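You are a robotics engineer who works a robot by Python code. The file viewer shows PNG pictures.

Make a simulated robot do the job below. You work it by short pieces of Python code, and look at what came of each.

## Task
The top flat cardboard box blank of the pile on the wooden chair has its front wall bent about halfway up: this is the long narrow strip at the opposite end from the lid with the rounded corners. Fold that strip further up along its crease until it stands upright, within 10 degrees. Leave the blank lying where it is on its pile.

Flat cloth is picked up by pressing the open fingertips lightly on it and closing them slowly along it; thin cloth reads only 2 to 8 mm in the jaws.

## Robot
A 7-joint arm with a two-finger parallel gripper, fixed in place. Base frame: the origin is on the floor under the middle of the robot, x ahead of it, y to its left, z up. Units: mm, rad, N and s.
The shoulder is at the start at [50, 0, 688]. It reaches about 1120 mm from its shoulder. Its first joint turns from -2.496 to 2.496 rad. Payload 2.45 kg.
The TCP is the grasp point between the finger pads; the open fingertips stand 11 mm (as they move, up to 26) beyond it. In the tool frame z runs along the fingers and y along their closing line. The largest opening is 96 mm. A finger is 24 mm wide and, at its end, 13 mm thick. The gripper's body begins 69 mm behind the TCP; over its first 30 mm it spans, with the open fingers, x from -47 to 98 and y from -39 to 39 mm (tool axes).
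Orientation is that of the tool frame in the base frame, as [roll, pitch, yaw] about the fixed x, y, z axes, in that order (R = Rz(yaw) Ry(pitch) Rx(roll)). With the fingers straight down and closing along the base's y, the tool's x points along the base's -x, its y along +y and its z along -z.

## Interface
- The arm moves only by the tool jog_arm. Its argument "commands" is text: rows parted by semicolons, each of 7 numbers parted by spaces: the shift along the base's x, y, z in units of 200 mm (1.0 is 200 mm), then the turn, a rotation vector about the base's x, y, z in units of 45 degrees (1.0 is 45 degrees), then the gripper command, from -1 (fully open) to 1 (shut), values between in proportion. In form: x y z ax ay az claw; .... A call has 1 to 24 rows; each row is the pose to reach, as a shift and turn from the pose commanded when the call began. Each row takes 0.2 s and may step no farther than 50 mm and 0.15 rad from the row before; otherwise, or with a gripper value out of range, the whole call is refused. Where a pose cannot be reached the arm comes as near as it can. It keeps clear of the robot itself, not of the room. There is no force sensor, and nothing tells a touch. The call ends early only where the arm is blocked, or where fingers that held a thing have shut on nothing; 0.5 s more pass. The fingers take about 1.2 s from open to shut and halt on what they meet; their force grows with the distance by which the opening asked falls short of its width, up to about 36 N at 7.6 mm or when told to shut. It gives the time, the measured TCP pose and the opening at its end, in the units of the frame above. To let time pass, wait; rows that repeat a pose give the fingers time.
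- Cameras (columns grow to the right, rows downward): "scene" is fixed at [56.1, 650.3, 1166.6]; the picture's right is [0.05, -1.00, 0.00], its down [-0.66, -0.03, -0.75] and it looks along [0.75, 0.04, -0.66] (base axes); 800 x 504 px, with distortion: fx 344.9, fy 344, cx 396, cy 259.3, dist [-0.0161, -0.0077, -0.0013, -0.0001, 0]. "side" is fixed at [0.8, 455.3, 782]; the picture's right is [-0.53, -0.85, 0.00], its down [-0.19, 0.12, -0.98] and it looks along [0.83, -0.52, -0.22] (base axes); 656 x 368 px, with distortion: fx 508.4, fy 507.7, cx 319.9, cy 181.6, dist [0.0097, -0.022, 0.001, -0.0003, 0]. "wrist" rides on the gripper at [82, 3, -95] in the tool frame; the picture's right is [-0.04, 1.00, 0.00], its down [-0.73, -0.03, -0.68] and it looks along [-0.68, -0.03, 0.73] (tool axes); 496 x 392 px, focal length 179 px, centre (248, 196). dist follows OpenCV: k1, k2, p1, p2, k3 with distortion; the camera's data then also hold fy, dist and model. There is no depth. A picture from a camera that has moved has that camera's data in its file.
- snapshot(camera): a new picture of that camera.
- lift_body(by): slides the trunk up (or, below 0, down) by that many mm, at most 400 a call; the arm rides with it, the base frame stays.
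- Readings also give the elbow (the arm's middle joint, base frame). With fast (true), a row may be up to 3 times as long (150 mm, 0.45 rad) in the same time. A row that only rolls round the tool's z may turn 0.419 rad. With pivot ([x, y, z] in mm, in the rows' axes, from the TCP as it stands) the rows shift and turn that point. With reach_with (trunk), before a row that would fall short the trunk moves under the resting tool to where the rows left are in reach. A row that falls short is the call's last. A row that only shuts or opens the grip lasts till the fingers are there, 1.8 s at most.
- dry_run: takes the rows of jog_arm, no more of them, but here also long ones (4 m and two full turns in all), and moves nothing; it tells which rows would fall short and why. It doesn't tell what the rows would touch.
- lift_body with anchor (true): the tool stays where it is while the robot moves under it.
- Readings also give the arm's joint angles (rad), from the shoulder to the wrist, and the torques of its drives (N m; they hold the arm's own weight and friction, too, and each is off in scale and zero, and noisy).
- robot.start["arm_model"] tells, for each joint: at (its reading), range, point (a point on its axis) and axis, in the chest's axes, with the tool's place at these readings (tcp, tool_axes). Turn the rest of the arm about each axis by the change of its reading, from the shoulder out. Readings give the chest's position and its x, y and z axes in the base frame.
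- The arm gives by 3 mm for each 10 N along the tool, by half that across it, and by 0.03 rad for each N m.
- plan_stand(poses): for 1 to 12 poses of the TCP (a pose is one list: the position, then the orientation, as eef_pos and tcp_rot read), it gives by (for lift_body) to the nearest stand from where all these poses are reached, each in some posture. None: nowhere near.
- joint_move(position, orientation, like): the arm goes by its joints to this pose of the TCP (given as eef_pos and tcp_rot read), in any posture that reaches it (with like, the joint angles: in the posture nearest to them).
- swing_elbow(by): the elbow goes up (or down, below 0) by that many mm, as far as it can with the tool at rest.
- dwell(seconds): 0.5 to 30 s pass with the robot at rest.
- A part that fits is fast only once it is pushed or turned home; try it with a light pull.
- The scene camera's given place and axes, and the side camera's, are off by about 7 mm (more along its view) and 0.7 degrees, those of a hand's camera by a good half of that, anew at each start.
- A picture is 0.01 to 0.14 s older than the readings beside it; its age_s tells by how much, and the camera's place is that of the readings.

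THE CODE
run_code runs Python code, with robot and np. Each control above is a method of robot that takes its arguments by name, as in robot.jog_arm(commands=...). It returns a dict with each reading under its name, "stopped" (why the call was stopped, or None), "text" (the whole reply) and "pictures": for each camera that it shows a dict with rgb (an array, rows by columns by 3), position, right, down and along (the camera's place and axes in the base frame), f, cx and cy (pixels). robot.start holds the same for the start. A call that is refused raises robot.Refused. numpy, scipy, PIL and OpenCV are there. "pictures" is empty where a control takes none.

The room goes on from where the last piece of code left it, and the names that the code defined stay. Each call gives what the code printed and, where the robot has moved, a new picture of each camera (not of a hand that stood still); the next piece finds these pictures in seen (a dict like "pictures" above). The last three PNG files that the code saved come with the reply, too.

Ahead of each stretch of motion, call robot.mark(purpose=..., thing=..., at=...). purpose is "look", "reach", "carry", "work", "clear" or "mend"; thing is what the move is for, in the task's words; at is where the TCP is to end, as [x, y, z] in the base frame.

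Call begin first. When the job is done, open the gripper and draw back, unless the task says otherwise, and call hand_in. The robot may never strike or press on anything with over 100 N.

Request:
begin()

```text
The code runs in /workdir/runs/start0.
time_s: 0.0
eef_pos: [494.8, -9.8, 660.8]
tcp_rot: [3.141, 0.001, 3.141]
width: 95.9
joint angles: [-0.045, 0.159, 0.127, 0.501, -0.365, 0.225, 0.216]
joint torques: [-0.84, -15.01, -0.84, -2.06, 0.03, 0.09, -0.15]
elbow: [369.0, -39.9, 1107.4]
trunk travel left (down, up): [-348.0, 292.0]
chest position: [-0.7, -0.1, 773.1]
chest axes: [[1.0, 0.0, 0.0], [0.0, 1.0, -0.0001], [0.0, 0.0001, 1.0]]
at 0 s; pictures: scene, wrist, side
```

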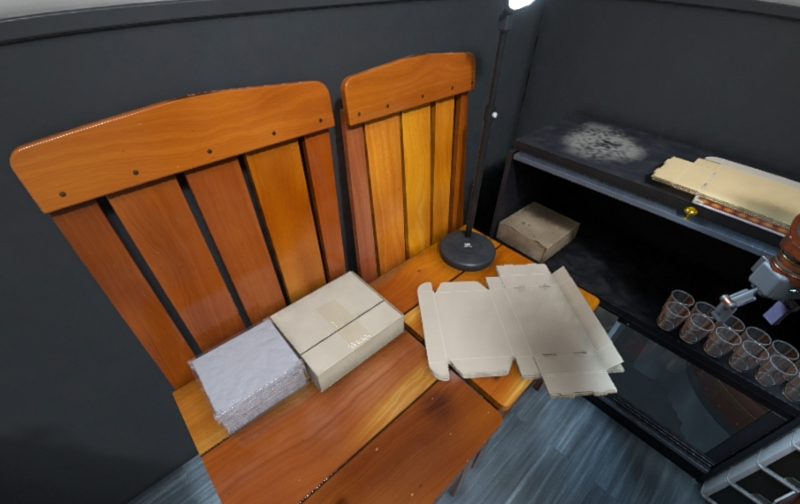

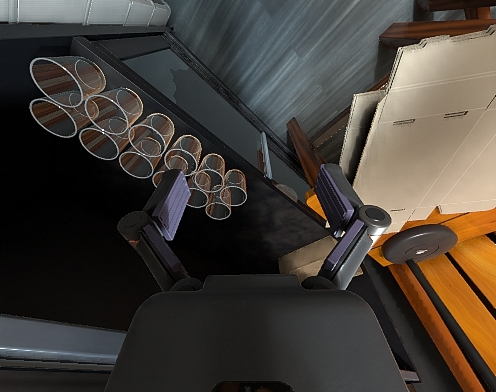

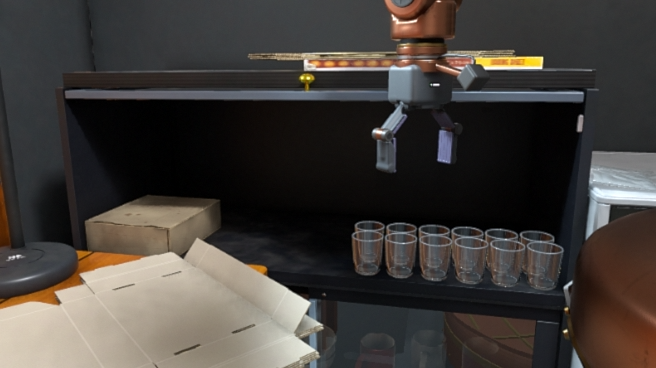

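```python
from PIL import Image
import cv2
print(robot.start.keys())
P=robot.start['pictures']
for k,v in P.items():
    print(k,{a:(b if a!='rgb' else b.shape) for a,b in v.items()})
print(robot.start['arm_model'])
def crop(p,box,s,name):
    im=Image.fromarray(np.array(p['rgb']).astype(np.uint8)).crop(box)
    im=im.resize((im.width*s,im.height*s),Image.BICUBIC); im.save(name)
crop(P['scene'],(480,240,660,420),6,'a.png')
crop(P['side'],(140,220,360,368),5,'b.png')
crop(P['wrist'],(300,20,496,260),5,'c.png')
```

```text
dict_keys(['stopped', 'text', 'time_s', 'eef_pos', 'tcp_rot', 'width', 'joint angles', 'joint torques', 'elbow', 'trunk travel left (down, up)', 'chest position', 'chest axes', 'pictures', 'arm_model'])
scene {'position': array([  56.1,  650.3, 1166.6]), 'right': array([ 0.0472, -0.9989,  0.    ]), 'down': array([-0.66  , -0.0312, -0.7506]), 'along': array([ 0.7497,  0.0354, -0.6608]), 'f': 344.9, 'cx': 396.0, 'cy': 259.3, 'fy': 344.0, 'dist': array([-0.0161, -0.0077, -0.0013, -0.0001,  0.    ]), 'model': 'radial', 'age_s': 0.13, 'rgb': (504, 800, 3)}
wrist {'position': array([410.5,  -6.3, 755.8]), 'right': array([3.940e-02, 9.992e-01, 3.000e-04]), 'down': array([ 0.734 , -0.0292,  0.6785]), 'along': array([ 0.678 , -0.0265, -0.7346]), 'f': 179.2, 'cx': 248.0, 'cy': 196.0, 'age_s': 0.108, 'rgb': (392, 496, 3)}
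side {'position': array([  0.8, 455.3, 782. ]), 'right': array([-0.5305, -0.8477,  0.    ]), 'down': array([-0.1854,  0.116 , -0.9758]), 'along': array([ 0.8272, -0.5177, -0.2187]), 'f': 508.4, 'cx': 319.9, 'cy': 181.6, 'fy': 507.7, 'dist': array([ 0.0097, -0.022 ,  0.001 , -0.0003,  0.    ]), 'model': 'radial', 'age_s': 0.127, 'rgb': (368, 656, 3)}
{'at': [-0.04573, 0.15952, 0.12706, 0.50161, -0.36425, 0.2255, 0.21572], 'range': [[-2.46091, 2.46091], [-0.41888, 0.64577], [-0.62832, 0.62832], [-0.29671, 0.64577], [-2.86234, 2.86234], [-0.68068, 0.68068], [-3.00197, 3.00197]], 'point': [[50.0, -0.1, -84.9], [82.9, 1.4, 135.1], [147.1, -4.5, 258.3], [369.6, -37.8, 332.4], [412.2, -28.5, 278.0], [494.9, -10.3, 99.2], [494.9, -10.3, 39.2]], 'axis': [[0.0, 0.0001, -1.0], [-0.1369, 2.9969, 0.0002], [1.7737, 0.0811, -0.9206], [0.2855, 3.8887, 0.8926], [0.6115, 0.1341, -0.7798], [-0.6422, 2.9305, 0.0003], [0.0, 0.0001, -1.0]], 'slides': [False, False, False, False, False, False, False], 'tcp': [494.9, -10.3, -112.4], 'tool_axes': [[-1.0, 0.0, 0.0], [0.0, 1.0, 0.0001], [0.0, 0.0001, -1.0]]}
at 0 s; pictures: a.png, b.png, c.png
```

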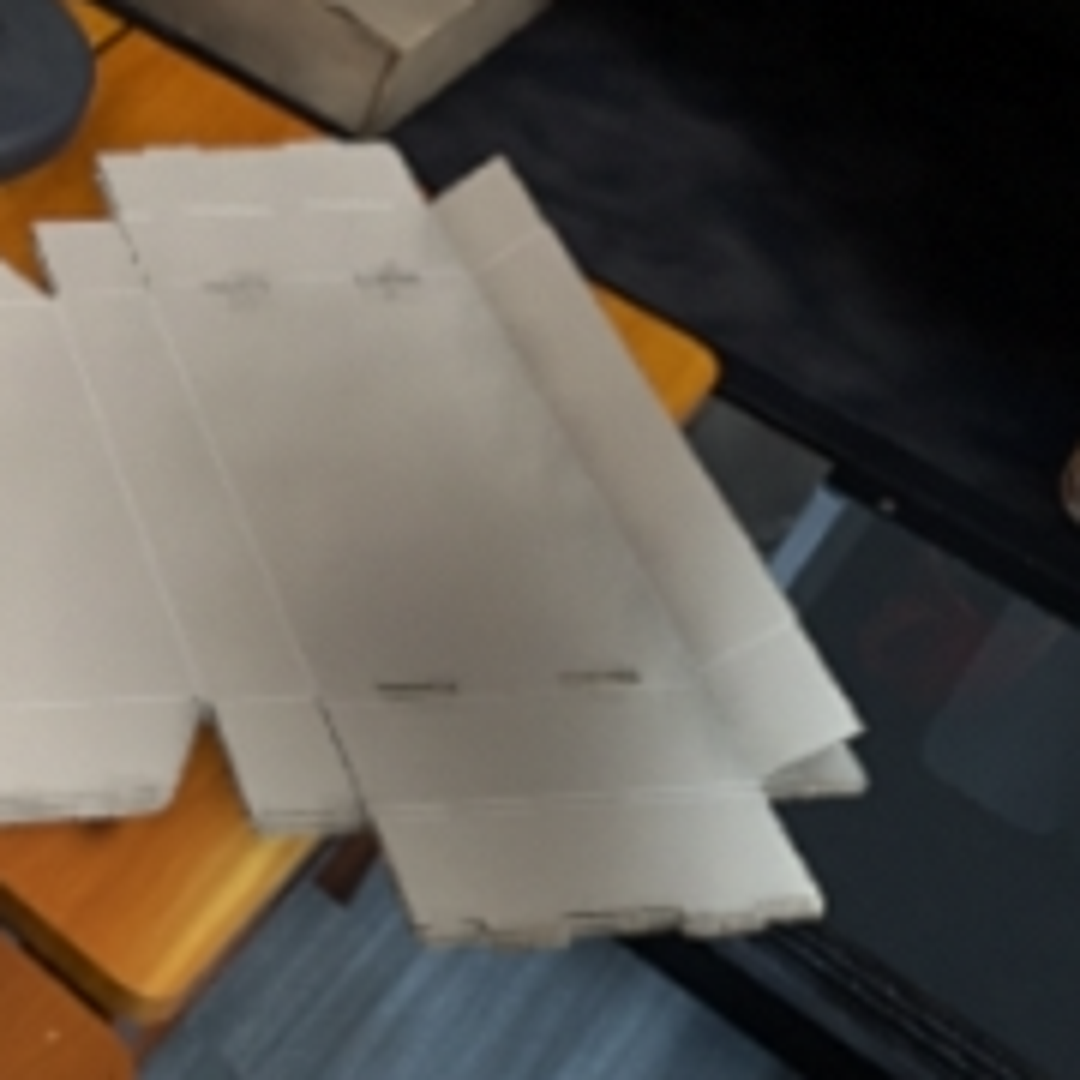

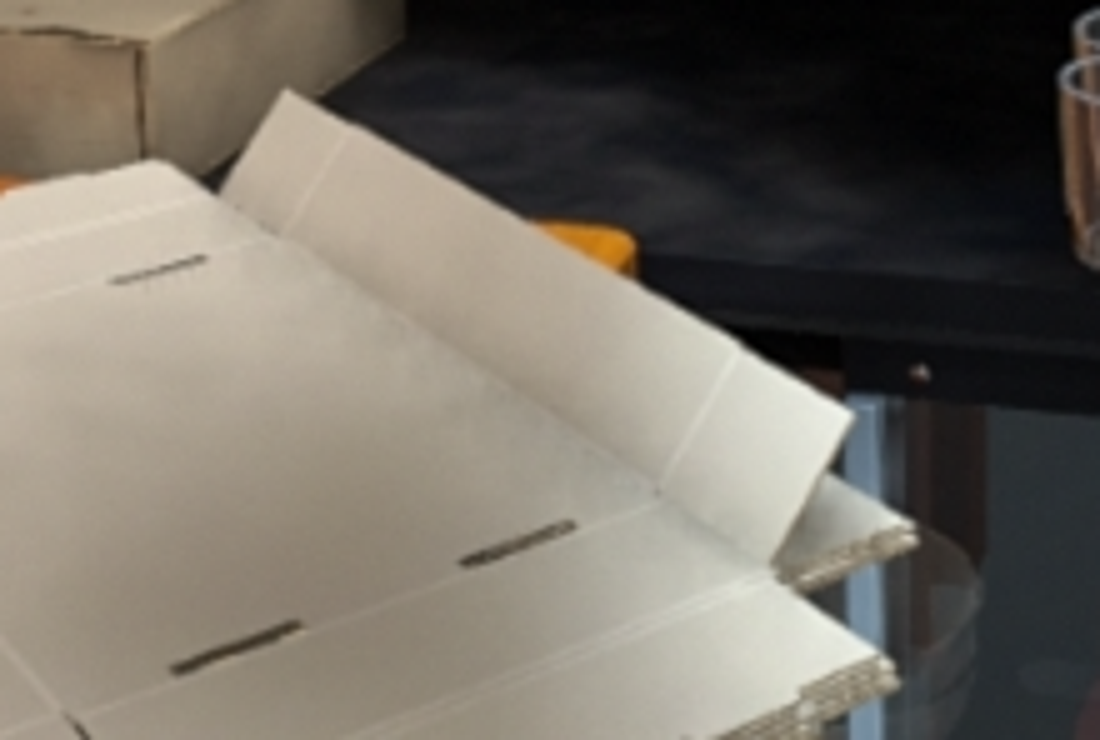

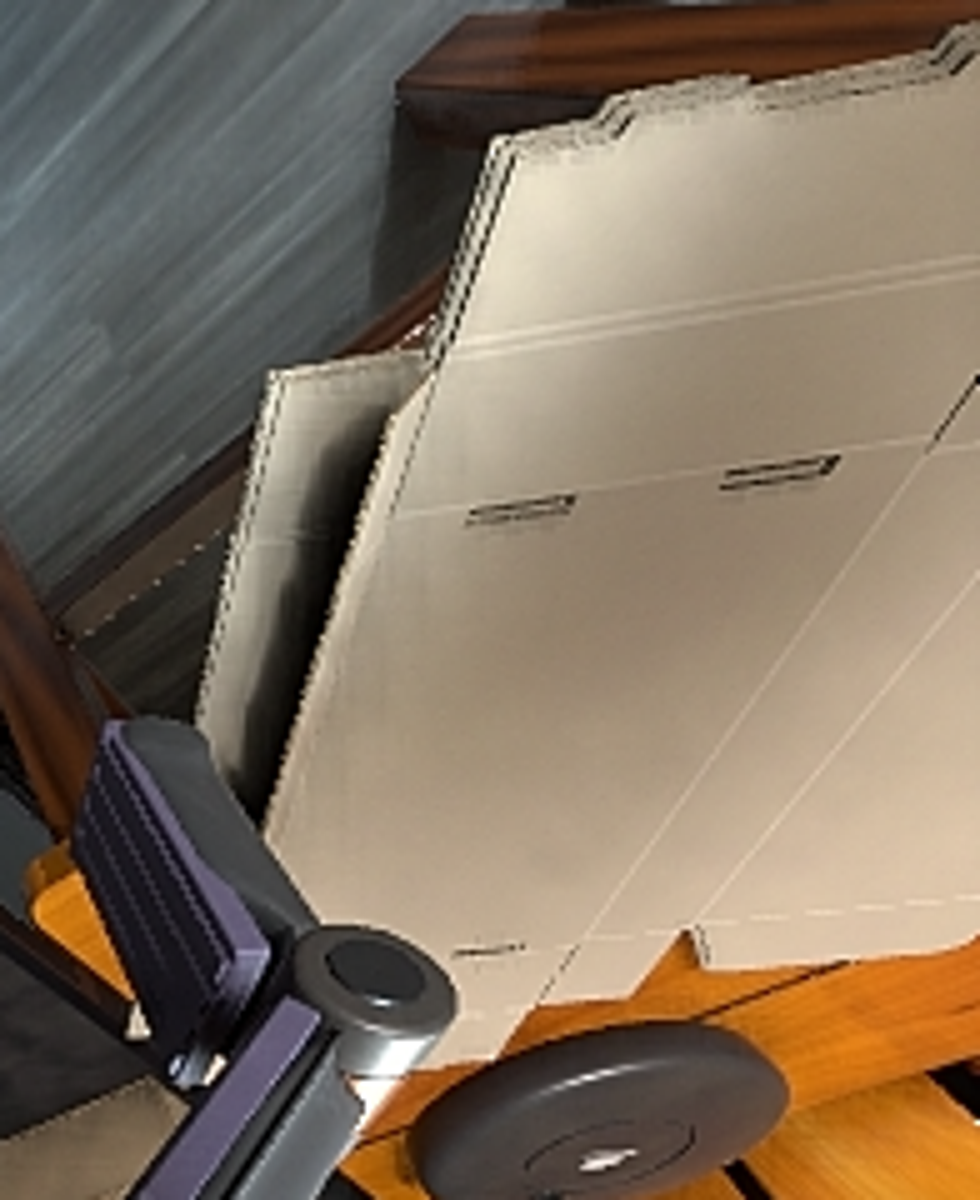

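```python
def ray(p,uv):
    u,v=uv
    fx=p['f']; fy=p.get('fy',fx)
    K=np.array([[fx,0,p['cx']],[0,fy,p['cy']],[0,0,1.]])
    d=np.array(p.get('dist',np.zeros(5)),float)
    x,y=cv2.undistortPoints(np.array([[[u,v]]],float),K,d)[0,0]
    r=x*np.array(p['right'])+y*np.array(p['down'])+np.array(p['along'])
    return np.array(p['position'],float), r/np.linalg.norm(r)
def proj(p,X):
    X=np.atleast_2d(X).astype(float)-np.array(p['position'])
    R=np.array([p['right'],p['down'],p['along']])
    fx=p['f']; fy=p.get('fy',fx)
    K=np.array([[fx,0,p['cx']],[0,fy,p['cy']],[0,0,1.]])
    d=np.array(p.get('dist',np.zeros(5)),float)
    return cv2.projectPoints((X@R.T).reshape(-1,1,3),np.zeros(3),np.zeros(3),K,d)[0].reshape(-1,2)
def tri(rs):
    A=np.zeros((3,3));b=np.zeros(3)
    for o,d in rs:
        M=np.eye(3)-np.outer(d,d);A+=M;b+=M@o
    X=np.linalg.solve(A,b)
    return X,[round(float(np.linalg.norm(np.cross(X-o,d))),1) for o,d in rs]
def onz(p,uv,z):
    o,d=ray(p,uv); return o+d*(z-o[2])/d[2]
cs={'scene':((480,240),6),'side':((140,220),5),'wrist':((300,20),5)}
def px(c,uv):
    o,s=cs[c]; return (o[0]+uv[0]/s-0.5,o[1]+uv[1]/s-0.5)
F={'topfar':dict(scene=(500,155),side=(287,88)),
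'topnear':dict(scene=(864,730),side=(855,415),wrist=(393,415)),
'basenear':dict(scene=(760,783),side=(775,567),wrist=(435,372)),
'basefar':dict(scene=(430,205),side=(218,195)),
'crnear':dict(scene=(697,683),side=(660,495),wrist=(390,520)),
'crfar':dict(scene=(470,272),side=(283,237)),
'tcrnear':dict(scene=(794,625),side=(740,345)),
'tcrfar':dict(scene=(547,230),side=(352,130)),
's1':dict(scene=(600,677),side=(518,543),wrist=(522,510)),
's2':dict(scene=(416,687),side=(236,647),wrist=(780,472)),
's3':dict(scene=(387,279),side=(160,270)),
's4':dict(scene=(238,287),wrist=(490,950)),
'low':dict(scene=(866,783),side=(915,527),wrist=(277,374)),
'flapc':dict(scene=(820,900),side=(885,657),wrist=(518,152)),
'bk':dict(scene=(322,700),side=(66,712),wrist=(930,452)),
}
X={}
for k,f in F.items():
    X[k],e=tri([ray(P[c],px(c,uv)) for c,uv in f.items()])
    print(k,X[k].round(1),e, tri([ray(P[c],px(c,uv)) for c,uv in f.items() if c!='wrist'])[0].round(1) if 'side' in f else '')
```

```text
topfar [811.7 198.9 498.4] [4.2, 4.2] [811.7 198.9 498.4]
topnear [490.9 164.3 500.5] [5.5, 3.6, 4.7] [494.8 163.7 500. ]
basenear [487.7 190.4 469.4] [5.8, 4.5, 3.2] [491.8 189.  467.5]
basefar [809.  224.6 466.3] [3.4, 3.4] [809.  224.6 466.3]
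crnear [531.4 197.9 469.5] [5.7, 4.8, 4.7] [533.7 198.5 470.4]
crfar [764.7 217.5 464.8] [3.7, 3.7] [764.7 217.5 464.8]
tcrnear [538.7 172.2 503.1] [4.5, 4.5] [538.7 172.2 503.1]
tcrfar [759.5 194.3 498.7] [3.5, 3.5] [759.5 194.3 498.7]
s1 [530.1 237.3 470.1] [5.8, 3.6, 5.0] [538.2 234.4 466. ]
s2 [522.1 310.5 469.7] [6.7, 4.1, 5.4] [533.3 307.  462.9]
s3 [757.8 259.1 465.3] [3.4, 3.4] [757.8 259.1 465.3]
s4 [740.6 337.2 466.9] [4.1, 4.1] 
low [489.2 148.4 466.7] [6.5, 4.0, 5.5] [494.2 147.2 465.2]
flapc [439.6 188.  469.6] [6.0, 3.7, 4.3] [444.4 186.6 467.2]
bk [516.  349.5 470.2] [5.1, 3.6, 3.7] [524.8 347.1 464.4]
at 0 s; pictures: none, as the robot has not moved
```

```python
from scipy.spatial.transform import Rotation as Rot
from PIL import ImageDraw
def cropm(p,box,s,name,pts=None,lines=None,gain=1.0):
    a=np.clip(255*(np.array(p['rgb']).astype(float)/255)**(1/gain),0,255).astype(np.uint8)
    im=Image.fromarray(a).crop(box)
    im=im.resize((im.width*s,im.height*s),Image.BICUBIC)
    d=ImageDraw.Draw(im)
    f=lambda Q:(proj(p,Q)+0.5-np.array(box[:2]))*s
    if pts is not None:
        for u,v in f(np.array(pts)): d.ellipse((u-3,v-3,u+3,v+3),outline=(0,255,0))
    if lines is not None:
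        for L in lines: d.line([tuple(q) for q in f(np.array(L))],fill=(255,0,0))
    im.save(name)
t0=np.array(robot.start['eef_pos']);R0=Rot.from_euler('xyz',robot.start['tcp_rot']).as_matrix()
tips=[t0+R0@np.array([x,y,11]) for x in(-12,12) for y in(-48,48)]
cropm(P['scene'],(700,260,800,340),10,'a.png',tips,gain=1.4)
cropm(P['side'],(360,90,480,190),9,'b.png',tips,gain=1.4)
cropm(P['wrist'],(100,140,410,310),4,'c.png',tips,gain=1.4)
for n,a,b in [('knob',(691,211),(307,79)),('cabtopL',(514,155),(66,95)),('chaircorner',(599,301),(266,268)),('lampbase',(468,240),(18,250)),('boxcorner',(547,248),(169,229))]:
    print(n,tri([ray(P['scene'],a),ray(P['side'],b)]))
```

```text
knob (array([699.08935922,  44.49843202, 763.92532028]), [2.3, 2.3])
cabtopL (array([1022.37503848,  351.74420713,  734.24775197]), [0.8, 0.8])
chaircorner (array([710.99505157, 118.98015006, 459.91948086]), [4.1, 4.1])
lampbase (array([930.42490449, 458.9489425 , 489.35123163]), [3.5, 3.5])
boxcorner (array([893.48128644, 222.08548023, 495.01486615]), [2.9, 2.9])
at 0 s; pictures: a.png, b.png, c.png
```

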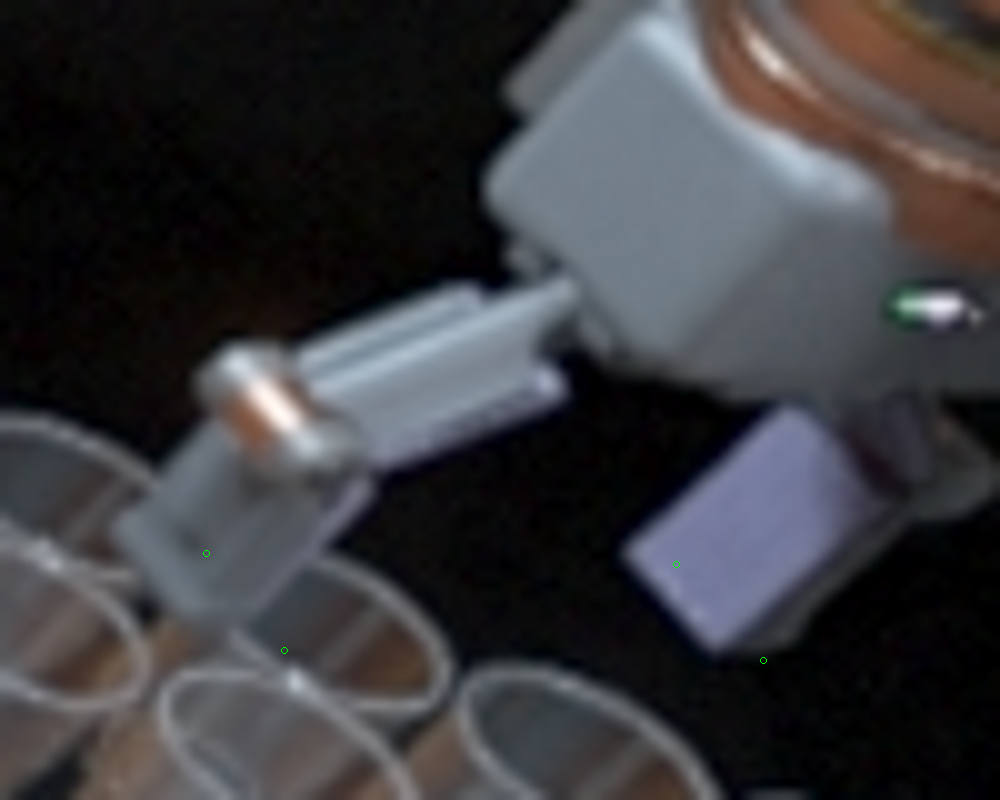

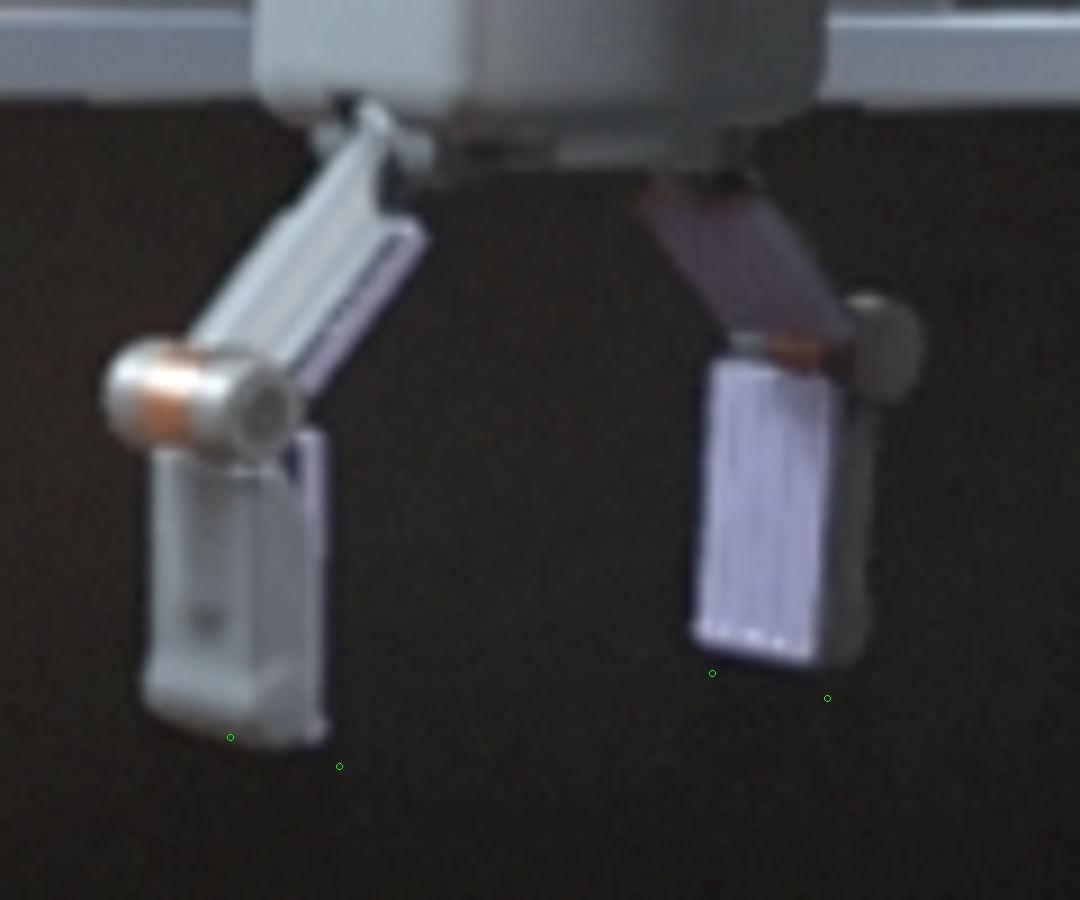

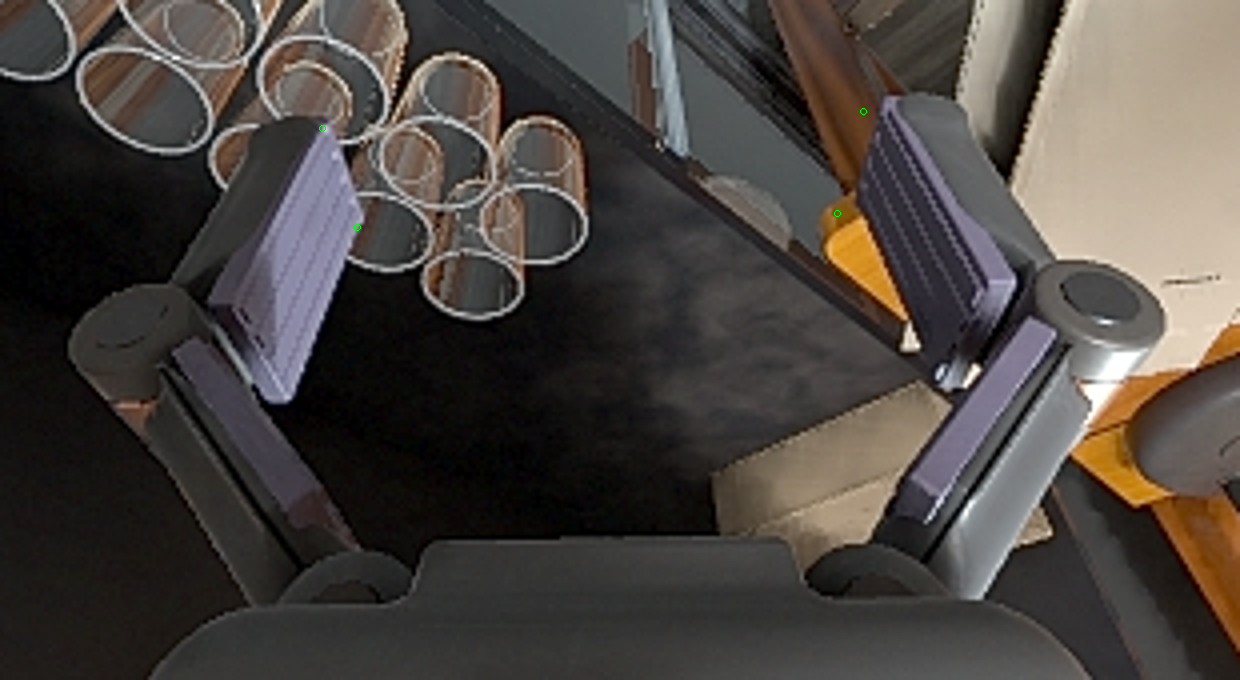

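```python
from scipy.optimize import least_squares
def adj(p,d,Rtool=None):
    q=dict(p)
    R=np.array([p['right'],p['down'],p['along']]).T
    q['position']=np.array(p['position'])+R@d[:3]
    R2=R@Rot.from_rotvec(d[3:6]).as_matrix()
    q['right'],q['down'],q['along']=R2.T
    return q
def pxx(o,s,uv): return (o[0]+uv[0]/s-0.5,o[1]+uv[1]/s-0.5)
# observations: (picture, camname, pointname, uv)
OBS=[]
for k,f in F.items():
    for c,uv in f.items(): OBS.append((P[c],c,k,px(c,uv)))
cs2={'scene':((700,260),10),'side':((360,90),9),'wrist':((100,140),4)}
KN=[]
for (x,y),f in {(-1,-1):dict(scene=(622,550),side=(692,638),wrist=(363,215)),(1,-1):dict(scene=(712,655),side=(812,665),wrist=(330,122)),(1,1):dict(side=(328,738),wrist=(886,97)),(-1,1):dict(wrist=(858,195))}.items():
    for c,uv in f.items(): KN.append((P[c],c,t0+R0@np.array([11.5*x,48*y,11]),pxx(*cs2[c],uv)))
flat=['basenear','basefar','crnear','crfar','s1','s2','s3','s4','flapc','bk']
cams=['scene','side','wrist']
def BA(OBS,KN,X,flat):
    names=list(X)
    def res(v):
        D={c:v[6*i:6*i+6] for i,c in enumerate(cams)}
        Q=dict(zip(names,v[19:].reshape(-1,3)));r=[]
        for c in cams:
            k=0.55 if c=='wrist' else 1
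            r+=list(D[c]/(k*np.array([4,4,7,.007,.007,.007])))
        for p,c,n,uv in OBS: r+=list((proj(adj(p,D[c]),Q[n])[0]-uv)/0.6)
        for p,c,Y,uv in KN: r+=list((proj(adj(p,D[c]),Y)[0]-uv)/(1.2 if c=='wrist' else 0.7))
        for n in flat: r.append((Q[n][2]-v[18])/0.7)
        return np.array(r)
    v0=np.r_[np.zeros(18),468,np.array([X[n] for n in names]).ravel()]
    s=least_squares(res,v0,loss='soft_l1',x_scale='jac')
    v=s.x
    return {c:v[6*i:6*i+6] for i,c in enumerate(cams)},dict(zip(names,v[19:].reshape(-1,3))),v[18],s
D,Q,zf,s=BA(OBS,KN,X,flat)
np.set_printoptions(suppress=True,precision=3)
print(D,zf,s.cost,np.abs(s.fun).max())
for n in Q: print(n,Q[n].round(1))
C={c:adj(P[c],D[c]) for c in cams}
u=Q['basefar']-Q['basenear'];u2=Q['topfar']-Q['topnear'];print(np.degrees(np.arctan2(u[1],u[0])),np.degrees(np.arctan2(u2[1],u2[0])))
for a,b in [('topfar','basefar'),('topnear','basenear'),('tcrfar','crfar'),('tcrnear','crnear')]:
    w=Q[a]-Q[b];print(w,np.linalg.norm(w),np.degrees(np.arctan2(w[2],np.hypot(w[0],w[1]))))
for n,a,b in [('knob',(691,211),(307,79)),('cabtopL',(514,155),(66,95))]:
    print(n,tri([ray(C['scene'],a),ray(C['side'],b)]))
for uv in [(514,157),(600,190),(700,228),(770,255)]: print(onz(C['scene'],uv,738))
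```

```text
{'scene': array([ 0.791, -0.145, -1.374, -0.006,  0.005, -0.004]), 'side': array([ 0.463,  1.651, -1.787, -0.004,  0.002,  0.005]), 'wrist': array([-2.207,  1.905,  3.395, -0.002, -0.002,  0.002])} 466.56473702329873 12.755568402198605 1.7437474976183864
topfar [805.1 196.5 497.7]
topnear [491.7 160.1 497.6]
basenear [488.4 186.1 466.5]
basefar [800.6 223.2 466.6]
crnear [532.6 193.6 466.6]
crfar [754.5 216.9 466.4]
tcrnear [534.8 169.1 501.6]
tcrfar [753.3 192.3 497.9]
s1 [531.  233.5 466.7]
s2 [522.7 306.8 466.6]
s3 [748.4 258.1 466.5]
s4 [739.2 330.2 466.6]
low [489.8 144.2 463.5]
flapc [440.3 184.1 466.3]
bk [517.2 346.3 466.7]
6.778694407941295 6.631334567640632
[  4.417 -26.705  31.116] 41.24152923117198 48.97967643952042
[  3.316 -26.019  31.101] 40.68467192664748 49.857002658892604
[ -1.202 -24.622  31.423] 39.938499967956844 51.8849027016515
[  2.279 -24.49   34.928] 42.71909267391059 54.847554093535315
knob (array([700.913,  37.67 , 760.763]), [0.3, 0.3])
cabtopL (array([1014.88 ,  349.194,  732.287]), [0.7, 0.7])
[989.751 355.097 738.   ]
[818.454 180.217 738.   ]
[670.829  22.373 738.   ]
[586.858 -70.364 738.   ]
at 0 s; pictures: none, as the robot has not moved
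```

```python
am=robot.start['arm_model']; chest=np.array(robot.start['chest position'])
def fk(q,chest=chest):
    R=np.eye(3);t=np.zeros(3);pts=[]
    for i in range(7):
        p=np.array(am['point'][i]);a=np.array(am['axis'][i])
        pts.append(R@p+t+chest)
        Ri=Rot.from_rotvec(a*(q[i]-am['at'][i])).as_matrix()
        t=t+R@(p-Ri@p);R=R@Ri
    return R@np.array(am['tcp'])+t+chest,R@np.array(am['tool_axes']).T,np.array(pts)
yaw=np.radians(6.7)
ex=np.array([np.cos(yaw),np.sin(yaw),0]);en=np.array([-np.sin(yaw),np.cos(yaw),0]);ez=np.array([0,0,1.])
cmid=np.array([644,204.8,466.])
def pose(s,ang,r,lean,c=None):
    c=cmid if c is None else c
    a=np.radians(ang);l=np.radians(lean)
    w=-np.cos(a)*en+np.sin(a)*ez
    y=np.sin(a)*en+np.cos(a)*ez
    z=-w*np.cos(l)+ex*np.sin(l)
    R=np.array([np.cross(y,z),y,z]).T
    tip=c+s*ex+r*w
    return tip-26*z,R
def ikpath(q,T,R,n=20):
    T0,Rr,_=fk(q);rv=Rot.from_matrix(R@Rr.T).as_rotvec();out=[]
    sc=np.array([np.linalg.norm(a) for a in am['axis']])
    for k in range(1,n+1):
        Tk=T0+(T-T0)*k/n;Rk=Rot.from_rotvec(rv*k/n).as_matrix()@Rr
        q0=q.copy()
        def f(x):
            t,r,_=fk(x);return np.r_[t-Tk,300*Rot.from_matrix(r@Rk.T).as_rotvec(),3*(x-q0)*sc]
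        q=least_squares(f,q0).x;out.append(q)
    return out
E0=np.array([587,-70,738.]);E1=np.array([990,355,738.]);ed=(E1-E0)/np.linalg.norm(E1-E0)
def clear(q,ch=chest):
    t,r,p=fk(q,ch)
    S=np.r_[np.linspace(p[3],p[4],5),np.linspace(p[4],p[5],15),np.linspace(p[5],t,15)]
    return round(np.linalg.norm(np.cross(S-E0,ed),axis=1).min()),round(np.linalg.norm(S-[701,38,761],axis=1).min())
q0=np.array(robot.start['joint angles'])
print('start',clear(q0))
for s_,lean in [(0,0),(-40,0),(0,20),(-15,20),(-15,25),(0,30)]:
    T,R=pose(s_,50,75,lean);qs=ikpath(q0,T,R)
    T2,R2=pose(s_,50,26,lean);qs2=ikpath(qs[-1],T2,R2,3)
    print(s_,lean,min(clear(q) for q in qs),clear(qs2[-1]),qs2[-1].round(2),fk(qs[-1])[2][[3,5]].round())
def row(T,R,Tc,Rc,g):
    return ' '.join('%.5f'%v for v in np.r_[(T-Tc)/200,Rot.from_matrix(R@Rc.T).as_rotvec()/(np.pi/4),g])
rows=[row(*pose(-15,a,r,20),t0,R0,0.4) for a,r in[(50,75),(50,27),(80,27),(115,27)]]
print(robot.dry_run(commands=';'.join(rows))['text'])
```

```text
start (107, 211)
0 0 (9, 75) (69, 102) [-0.11  0.5   0.06  0.09  0.69  0.48 -0.26] [[414.  -7. 795.]
 [665.   5. 706.]]
-40 0 (29, 102) (77, 121) [-0.35  0.43  0.29  0.19  0.53  0.43 -0.52] [[418.   1. 870.]
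 [628.   1. 705.]]
0 20 (60, 137) (107, 158) [-0.51  0.4   0.48  0.25  0.58  0.3  -0.79] [[399. -13. 883.]
 [586.   5. 695.]]
-15 20 (68, 149) (113, 170) [-0.53  0.38  0.54  0.27  0.51  0.29 -0.84] [[392. -25. 890.]
 [571.   3. 695.]]
-15 25 (82, 163) (129, 189) [-0.59  0.36  0.63  0.28  0.5   0.26 -0.95] [[377. -33. 886.]
 [551.   6. 688.]]
0 30 (88, 165) (140, 197) [-0.65  0.37  0.66  0.26  0.6   0.25 -1.03] [[369. -24. 876.]
 [547.  12. 681.]]
every row is in reach
at 0 s; pictures: scene, wrist, side
```

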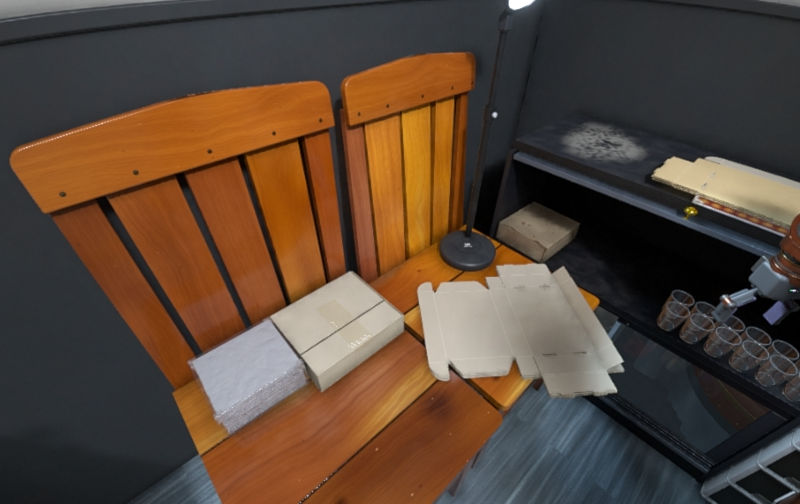

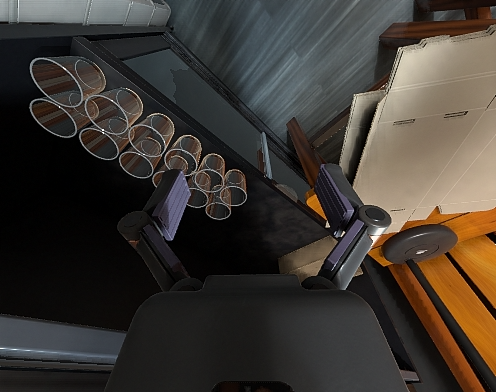

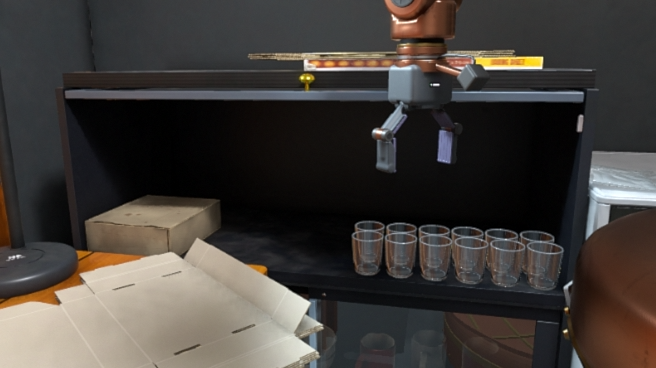

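```python
cmd=dict(T=t0.copy(),R=R0.copy(),g=-1.0)
gw=lambda w:1-2*w/96
def send(poses,dry=False):
    s=';'.join(row(T,R,cmd['T'],cmd['R'],g) for T,R,g in poses)
    if dry: return print(robot.dry_run(commands=s)['text'])
    r=robot.jog_arm(commands=s)
    cmd['T'],cmd['R'],cmd['g']=poses[-1]
    Rm=Rot.from_euler('xyz',r['tcp_rot']).as_matrix()
    print(r['text']);print('err',np.array(r['eef_pos'])-cmd['T'],Rot.from_matrix(Rm@cmd['R'].T).as_rotvec())
    return r
def line(T,R,g,n):
    rv=Rot.from_matrix(R@cmd['R'].T).as_rotvec();out=[]
    for k in range(1,n+1):
        t=k/n;e=0.5*t+0.5*(3*t*t-2*t**3)
        out.append((cmd['T']+(T-cmd['T'])*e,Rot.from_rotvec(rv*e).as_matrix()@cmd['R'],cmd['g']+(g-cmd['g'])*min(1,t*1.25)))
    return out
S,LEAN=-22,24
T,R=pose(S,50,62,LEAN)
print(T,min(clear(q) for q in ikpath(q0,T,R)))
robot.mark(purpose='reach',thing='front wall of the top box blank',at=[float(v) for v in pose(S,50,27,LEAN)[0]])
r1=send(line(T,R,gw(20),10))
```

```text
[618.078 146.255 531.69 ] (89, 169)
time_s: 2.6
eef_pos: [618.6, 145.7, 531.5]
tcp_rot: [2.399, 0.315, 2.982]
width: 20.5
joint angles: [-0.422, 0.312, 0.621, 0.407, 0.463, 0.134, -1.098]
joint torques: [0.01, -15.57, -3.73, -0.8, 0.53, 0.75, -0.1]
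elbow: [420.2, -90.1, 895.4]
joints allow a turn about the tool's z of: [4.538, -1.92]
trunk travel left (down, up): [-348.0, 292.0]
chest position: [1.1, -0.3, 771.9]
chest axes: [[1.0, 0.0, -0.0001], [0.0, 1.0, -0.0002], [0.0001, 0.0002, 1.0]]
err [ 0.522 -0.555 -0.19 ] [-0.     0.002  0.002]
at 3 s; pictures: scene, wrist, side
```

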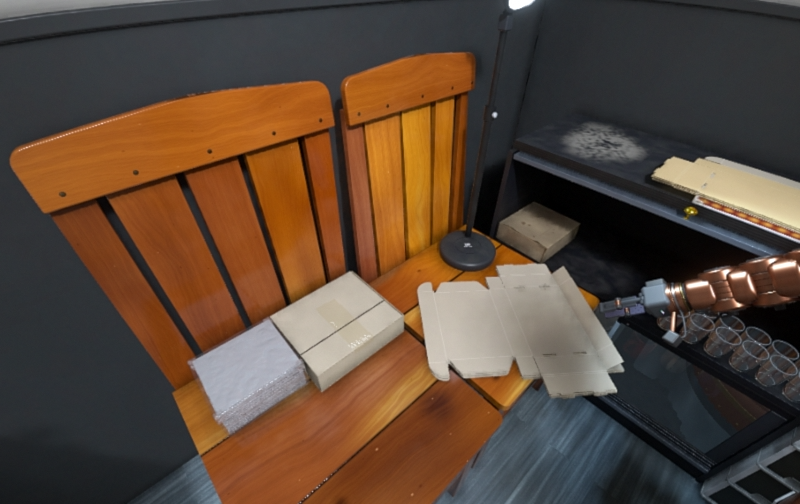

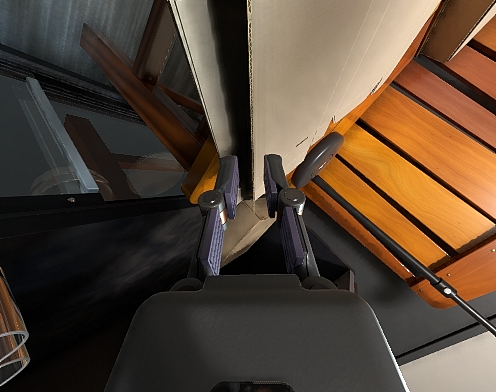

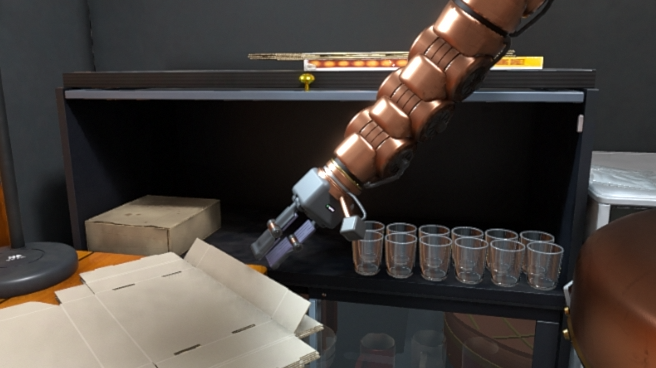

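```python
P1=dict(seen)
def cal(S_): return {c:adj(S_[c],D[c]) for c in S_}
def wall(ang,c=None,h=41):
    c=cmid if c is None else c
    a=np.radians(ang);w=-np.cos(a)*en+np.sin(a)*ez
    return [c-157.3*ex,c+157.3*ex,c+157.3*ex+h*w,c-157.3*ex+h*w,c-157.3*ex]
def tipsof(r,z=26):
    t=np.array(r['eef_pos']);R=Rot.from_euler('xyz',r['tcp_rot']).as_matrix()
    return [t+R@np.array([x,y*r['width']/2,z]) for x in(-11.5,11.5) for y in(-1,1)]
C1=cal(P1)
cropm(C1['scene'],(540,255,660,385),8,'a.png',tipsof(r1),[wall(50)],gain=1.3)
cropm(C1['side'],(170,200,340,350),7,'b.png',tipsof(r1),[wall(50)],gain=1.3)
cropm(C1['wrist'],(160,0,400,240),5,'c.png',tipsof(r1)+[Q[n] for n in('s1','s3','s4','tcrfar','tcrnear')],[wall(50)],gain=1.2)
```

```text
at 3 s; pictures: a.png, b.png, c.png
```

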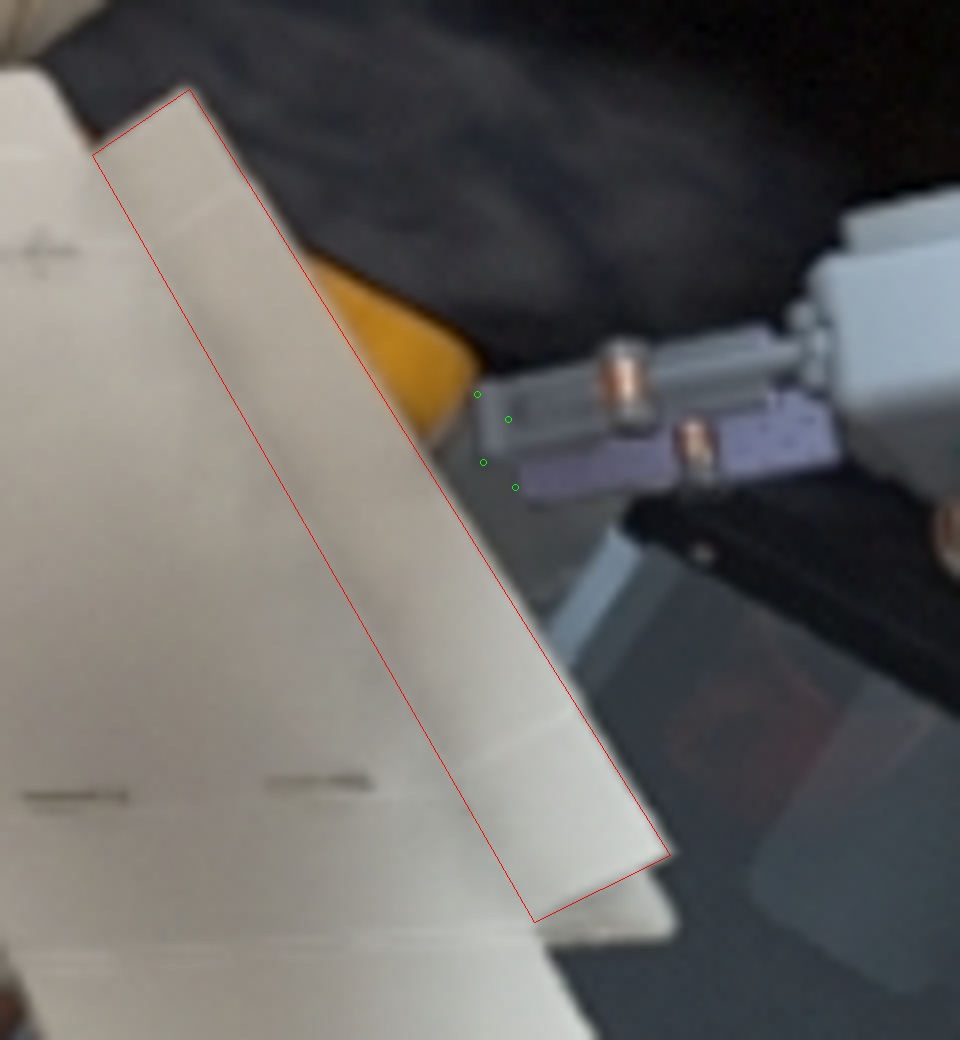

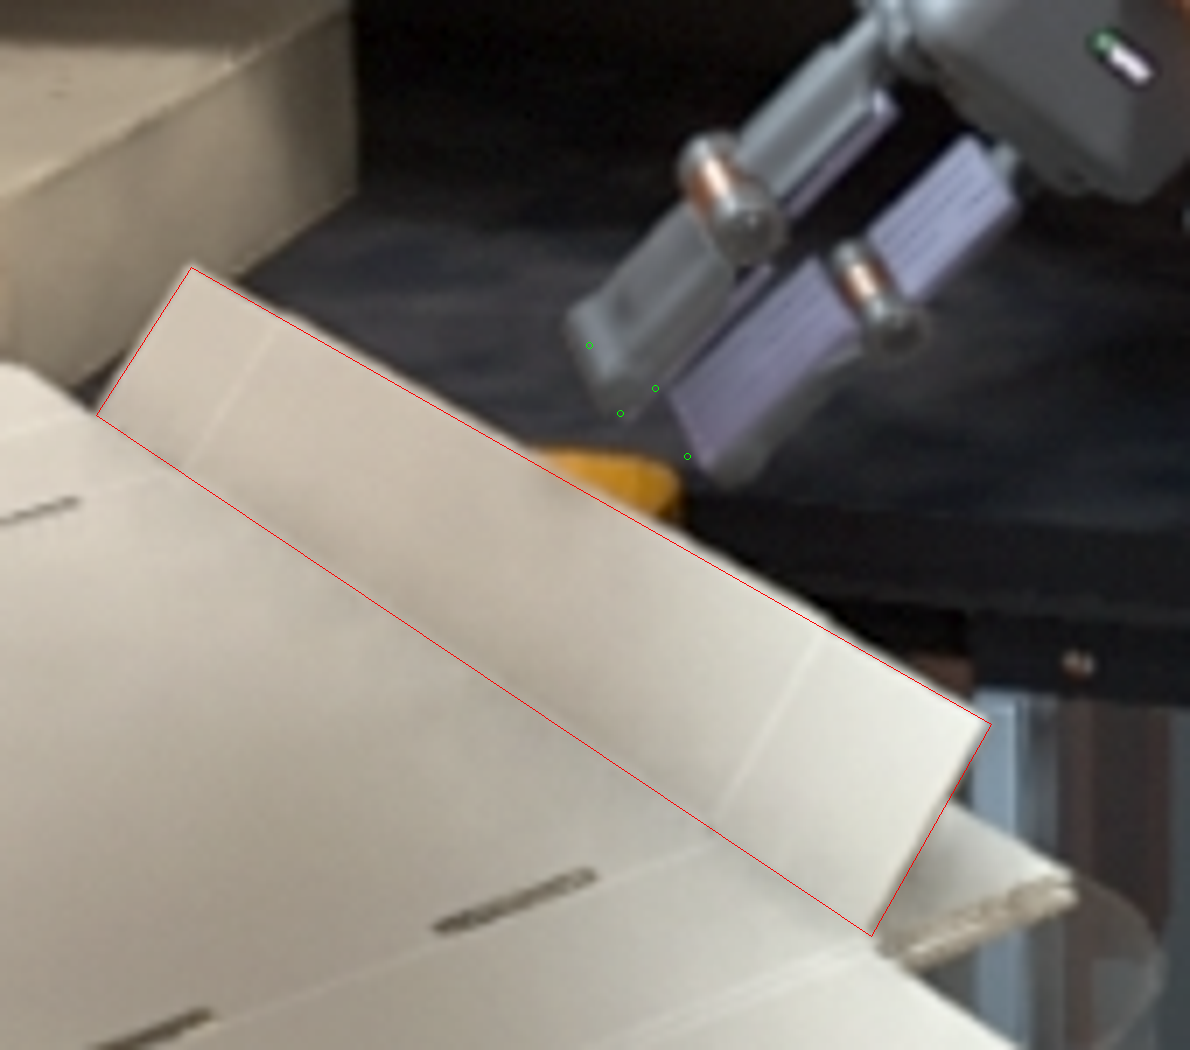

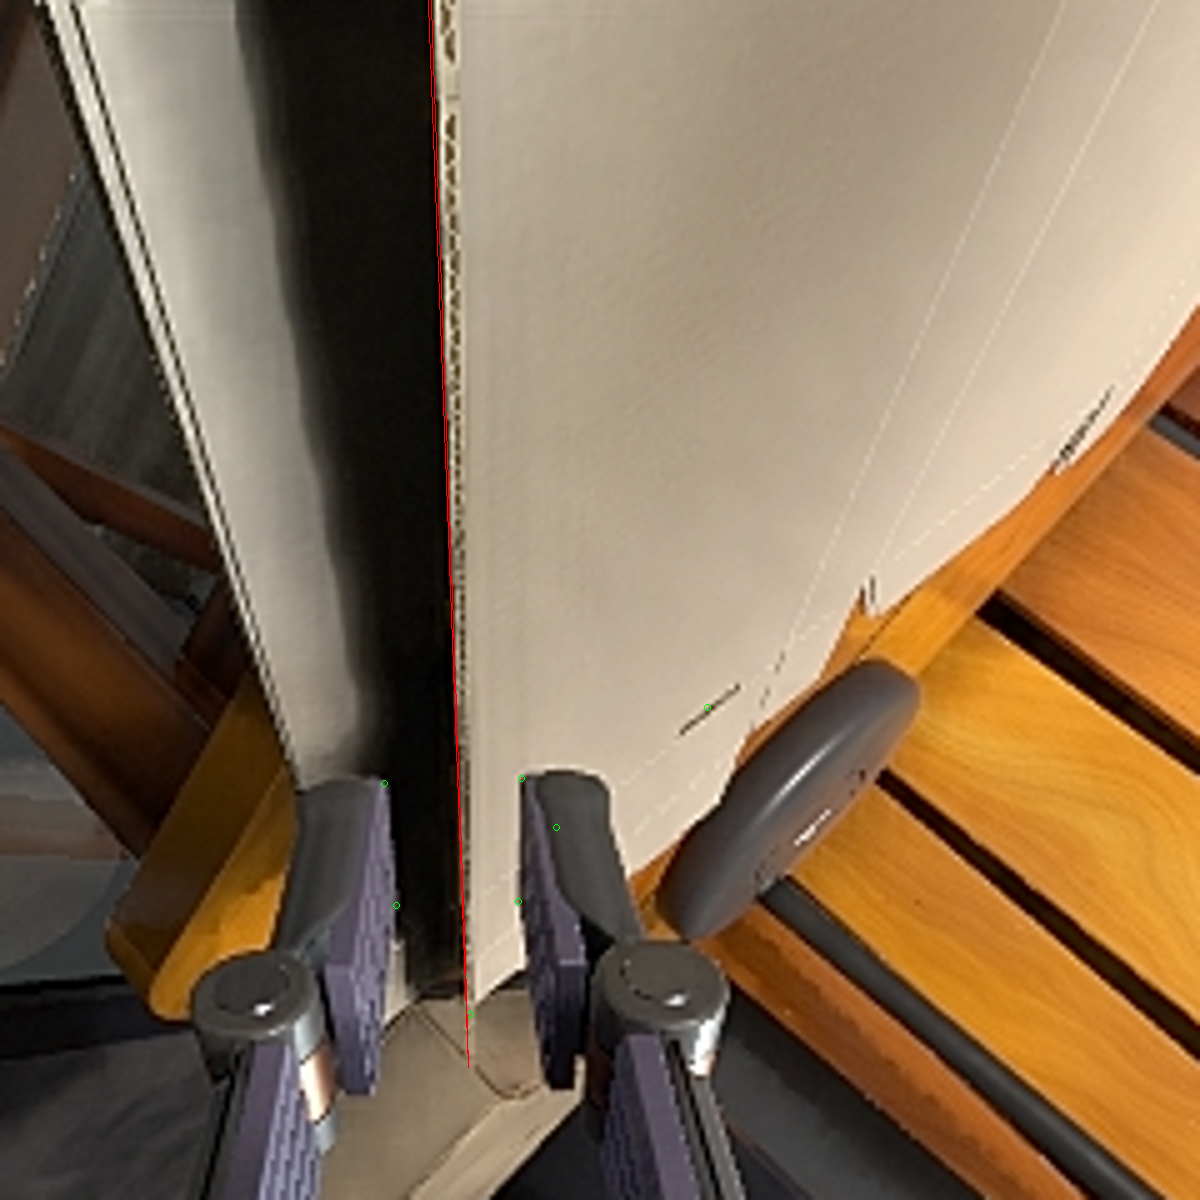

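```python
cs3={'scene':((540,255),8),'side':((170,200),7),'wrist':((160,0),5)}
t1=np.array(r1['eef_pos']);R1=Rot.from_euler('xyz',r1['tcp_rot']).as_matrix()
KN2=list(KN)
for (x,y),f in {(-1,-1):dict(side=(667,392),wrist=(397,905)),(1,-1):dict(scene=(521,497),side=(697,464),wrist=(383,780)),(1,1):dict(side=(628,420),wrist=(522,777)),(-1,1):dict(wrist=(519,900))}.items():
    for c,uv in f.items(): KN2.append((P1[c],c,t1+R1@np.array([11.5*x,10.25*y,26]),pxx(*cs3[c],uv)))
OBS2=[o for o in OBS if not(o[2]=='tcrnear')]
for n,c,uv in [('s4','wrist',(710,709)),('tcrnear','wrist',(460,97)),('tcrnear','side',(826,622)),('tcrnear','scene',(580,706))]:
    OBS2.append((P1[c],c,n,pxx(*cs3[c],uv)))
D,Q,zf,s=BA(OBS2,KN2,Q,flat)
print(D,zf,s.cost,np.abs(s.fun).max())
for n in Q: 
    d=Q[n]-cmid;print(n,Q[n].round(1),np.round([d@ex,d@en,d@ez],1))
C1=cal(P1)
# wall top edge (mid-thickness) rays in wrist picture: offset normal to the 50 deg plane at r=41
a=np.radians(50);w=-np.cos(a)*en+np.sin(a)*ez;yv=np.sin(a)*en+np.cos(a)*ez
for uv in [(448,10),(451,130),(455,350),(461,620),(466,850),(470,980)]:
    o,d=ray(C1['wrist'],pxx(*cs3['wrist'],uv));t=(41-(o-cmid)@w)/(d@w);Y=o+t*d-cmid
    print(round(Y@ex,1),round(Y@yv,2),'cam',round((o-cmid)@yv,1))
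for uv in [(80,0),(160,300),(230,570),(280,730)]:
    Y=onz(C1['wrist'],pxx(*cs3['wrist'],uv),zf-2)-cmid;print('low edge',round(Y@ex,1),round(Y@en,1))
```

```text
{'scene': array([-0.149, -0.166, -6.232, -0.002,  0.003, -0.002]), 'side': array([ 0.659,  0.882, -3.883, -0.003,  0.   ,  0.01 ]), 'wrist': array([-2.527,  1.635,  2.451, -0.006, -0.001,  0.006])} 467.3868008161919 17.137216552286166 1.6200739314752
topfar [808.6 197.6 499. ] [162.6 -26.4  33. ]
topnear [492.7 161.4 498. ] [-155.3  -25.5   32. ]
basenear [489.6 187.6 467.1] [-155.4    0.9    1.1]
basefar [805.  224.3 467.4] [162.1   0.6   1.4]
crnear [534.  195.1 467.4] [-110.4    3.2    1.4]
crfar [758.2 218.1 467.3] [115.   -0.2   1.3]
tcrnear [542.6 167.3 500. ] [-105.1  -25.4   34. ]
tcrfar [756.4 193.3 499. ] [110.3 -24.5  33. ]
s1 [532.5 235.1 467.5] [-107.2   43.1    1.5]
s2 [524.3 308.7 467.5] [-106.7  117.2    1.5]
s3 [752.3 259.4 467.4] [114.   41.6   1.4]
s4 [742.3 332.6 467.6] [112.5 115.4   1.6]
low [491.1 145.5 463.8] [-158.8  -41.    -2.2]
flapc [441.3 185.6 466.9] [-203.6    4.5    0.9]
bk [518.9 348.3 467.8] [-107.5  157.1    1.8]
-109.8 1.63 cam 0.5
-102.4 1.64 cam 0.5
-84.2 1.52 cam 0.5
-47.3 1.41 cam 0.5
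14.6 1.21 cam 0.5
82.3 1.31 cam 0.5
low edge -106.4 -40.2
low edge -82.2 -41.1
low edge -45.5 -42.9
low edge -8.4 -42.9
at 3 s; pictures: none, as the robot has not moved
```

```python
cmid=cmid+0.9*en+0.8*ez
T,R=pose(S,50.5,26,LEAN)
robot.mark(purpose='reach',thing='front wall of the top box blank',at=[float(v) for v in T])
ps=[(a,b,gw(15)) for a,b,g in line(T,R,gw(15),4)]
r2=send(ps+[(T,R,1.0)])
C2=cal({c:robot.snapshot(camera=c)['pictures'][c] for c in cams})
cropm(C2['scene'],(540,255,660,385),8,'a.png',tipsof(r2),[wall(50.5)],gain=1.3)
cropm(C2['side'],(170,200,340,350),7,'b.png',tipsof(r2),[wall(50.5)],gain=1.3)
cropm(C2['wrist'],(160,0,400,240),5,'c.png',tipsof(r2)+[Q[n] for n in('s3','s4')],[wall(50.5)[1:3]],gain=1.2)
```

```text
time_s: 4.6
eef_pos: [615.3, 171.4, 504.3]
tcp_rot: [2.409, 0.313, 2.986]
width: 1.4
joint angles: [-0.515, 0.332, 0.641, 0.398, 0.611, 0.133, -1.223]
joint torques: [-0.49, -14.34, -3.39, 0.3, 0.49, 0.63, -0.16]
elbow: [429.4, -65.0, 875.6]
joints allow a turn about the tool's z of: [4.712, -1.745]
trunk travel left (down, up): [-348.0, 292.0]
chest position: [1.1, -0.3, 772.0]
chest axes: [[1.0, 0.0, 0.0], [0.0, 1.0, -0.0001], [0.0, 0.0001, 1.0]]
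err [ 0.065  0.937 -0.89 ] [-0.     0.006  0.003]
at 5 s; pictures: scene, wrist, side, a.png, b.png, c.png
```

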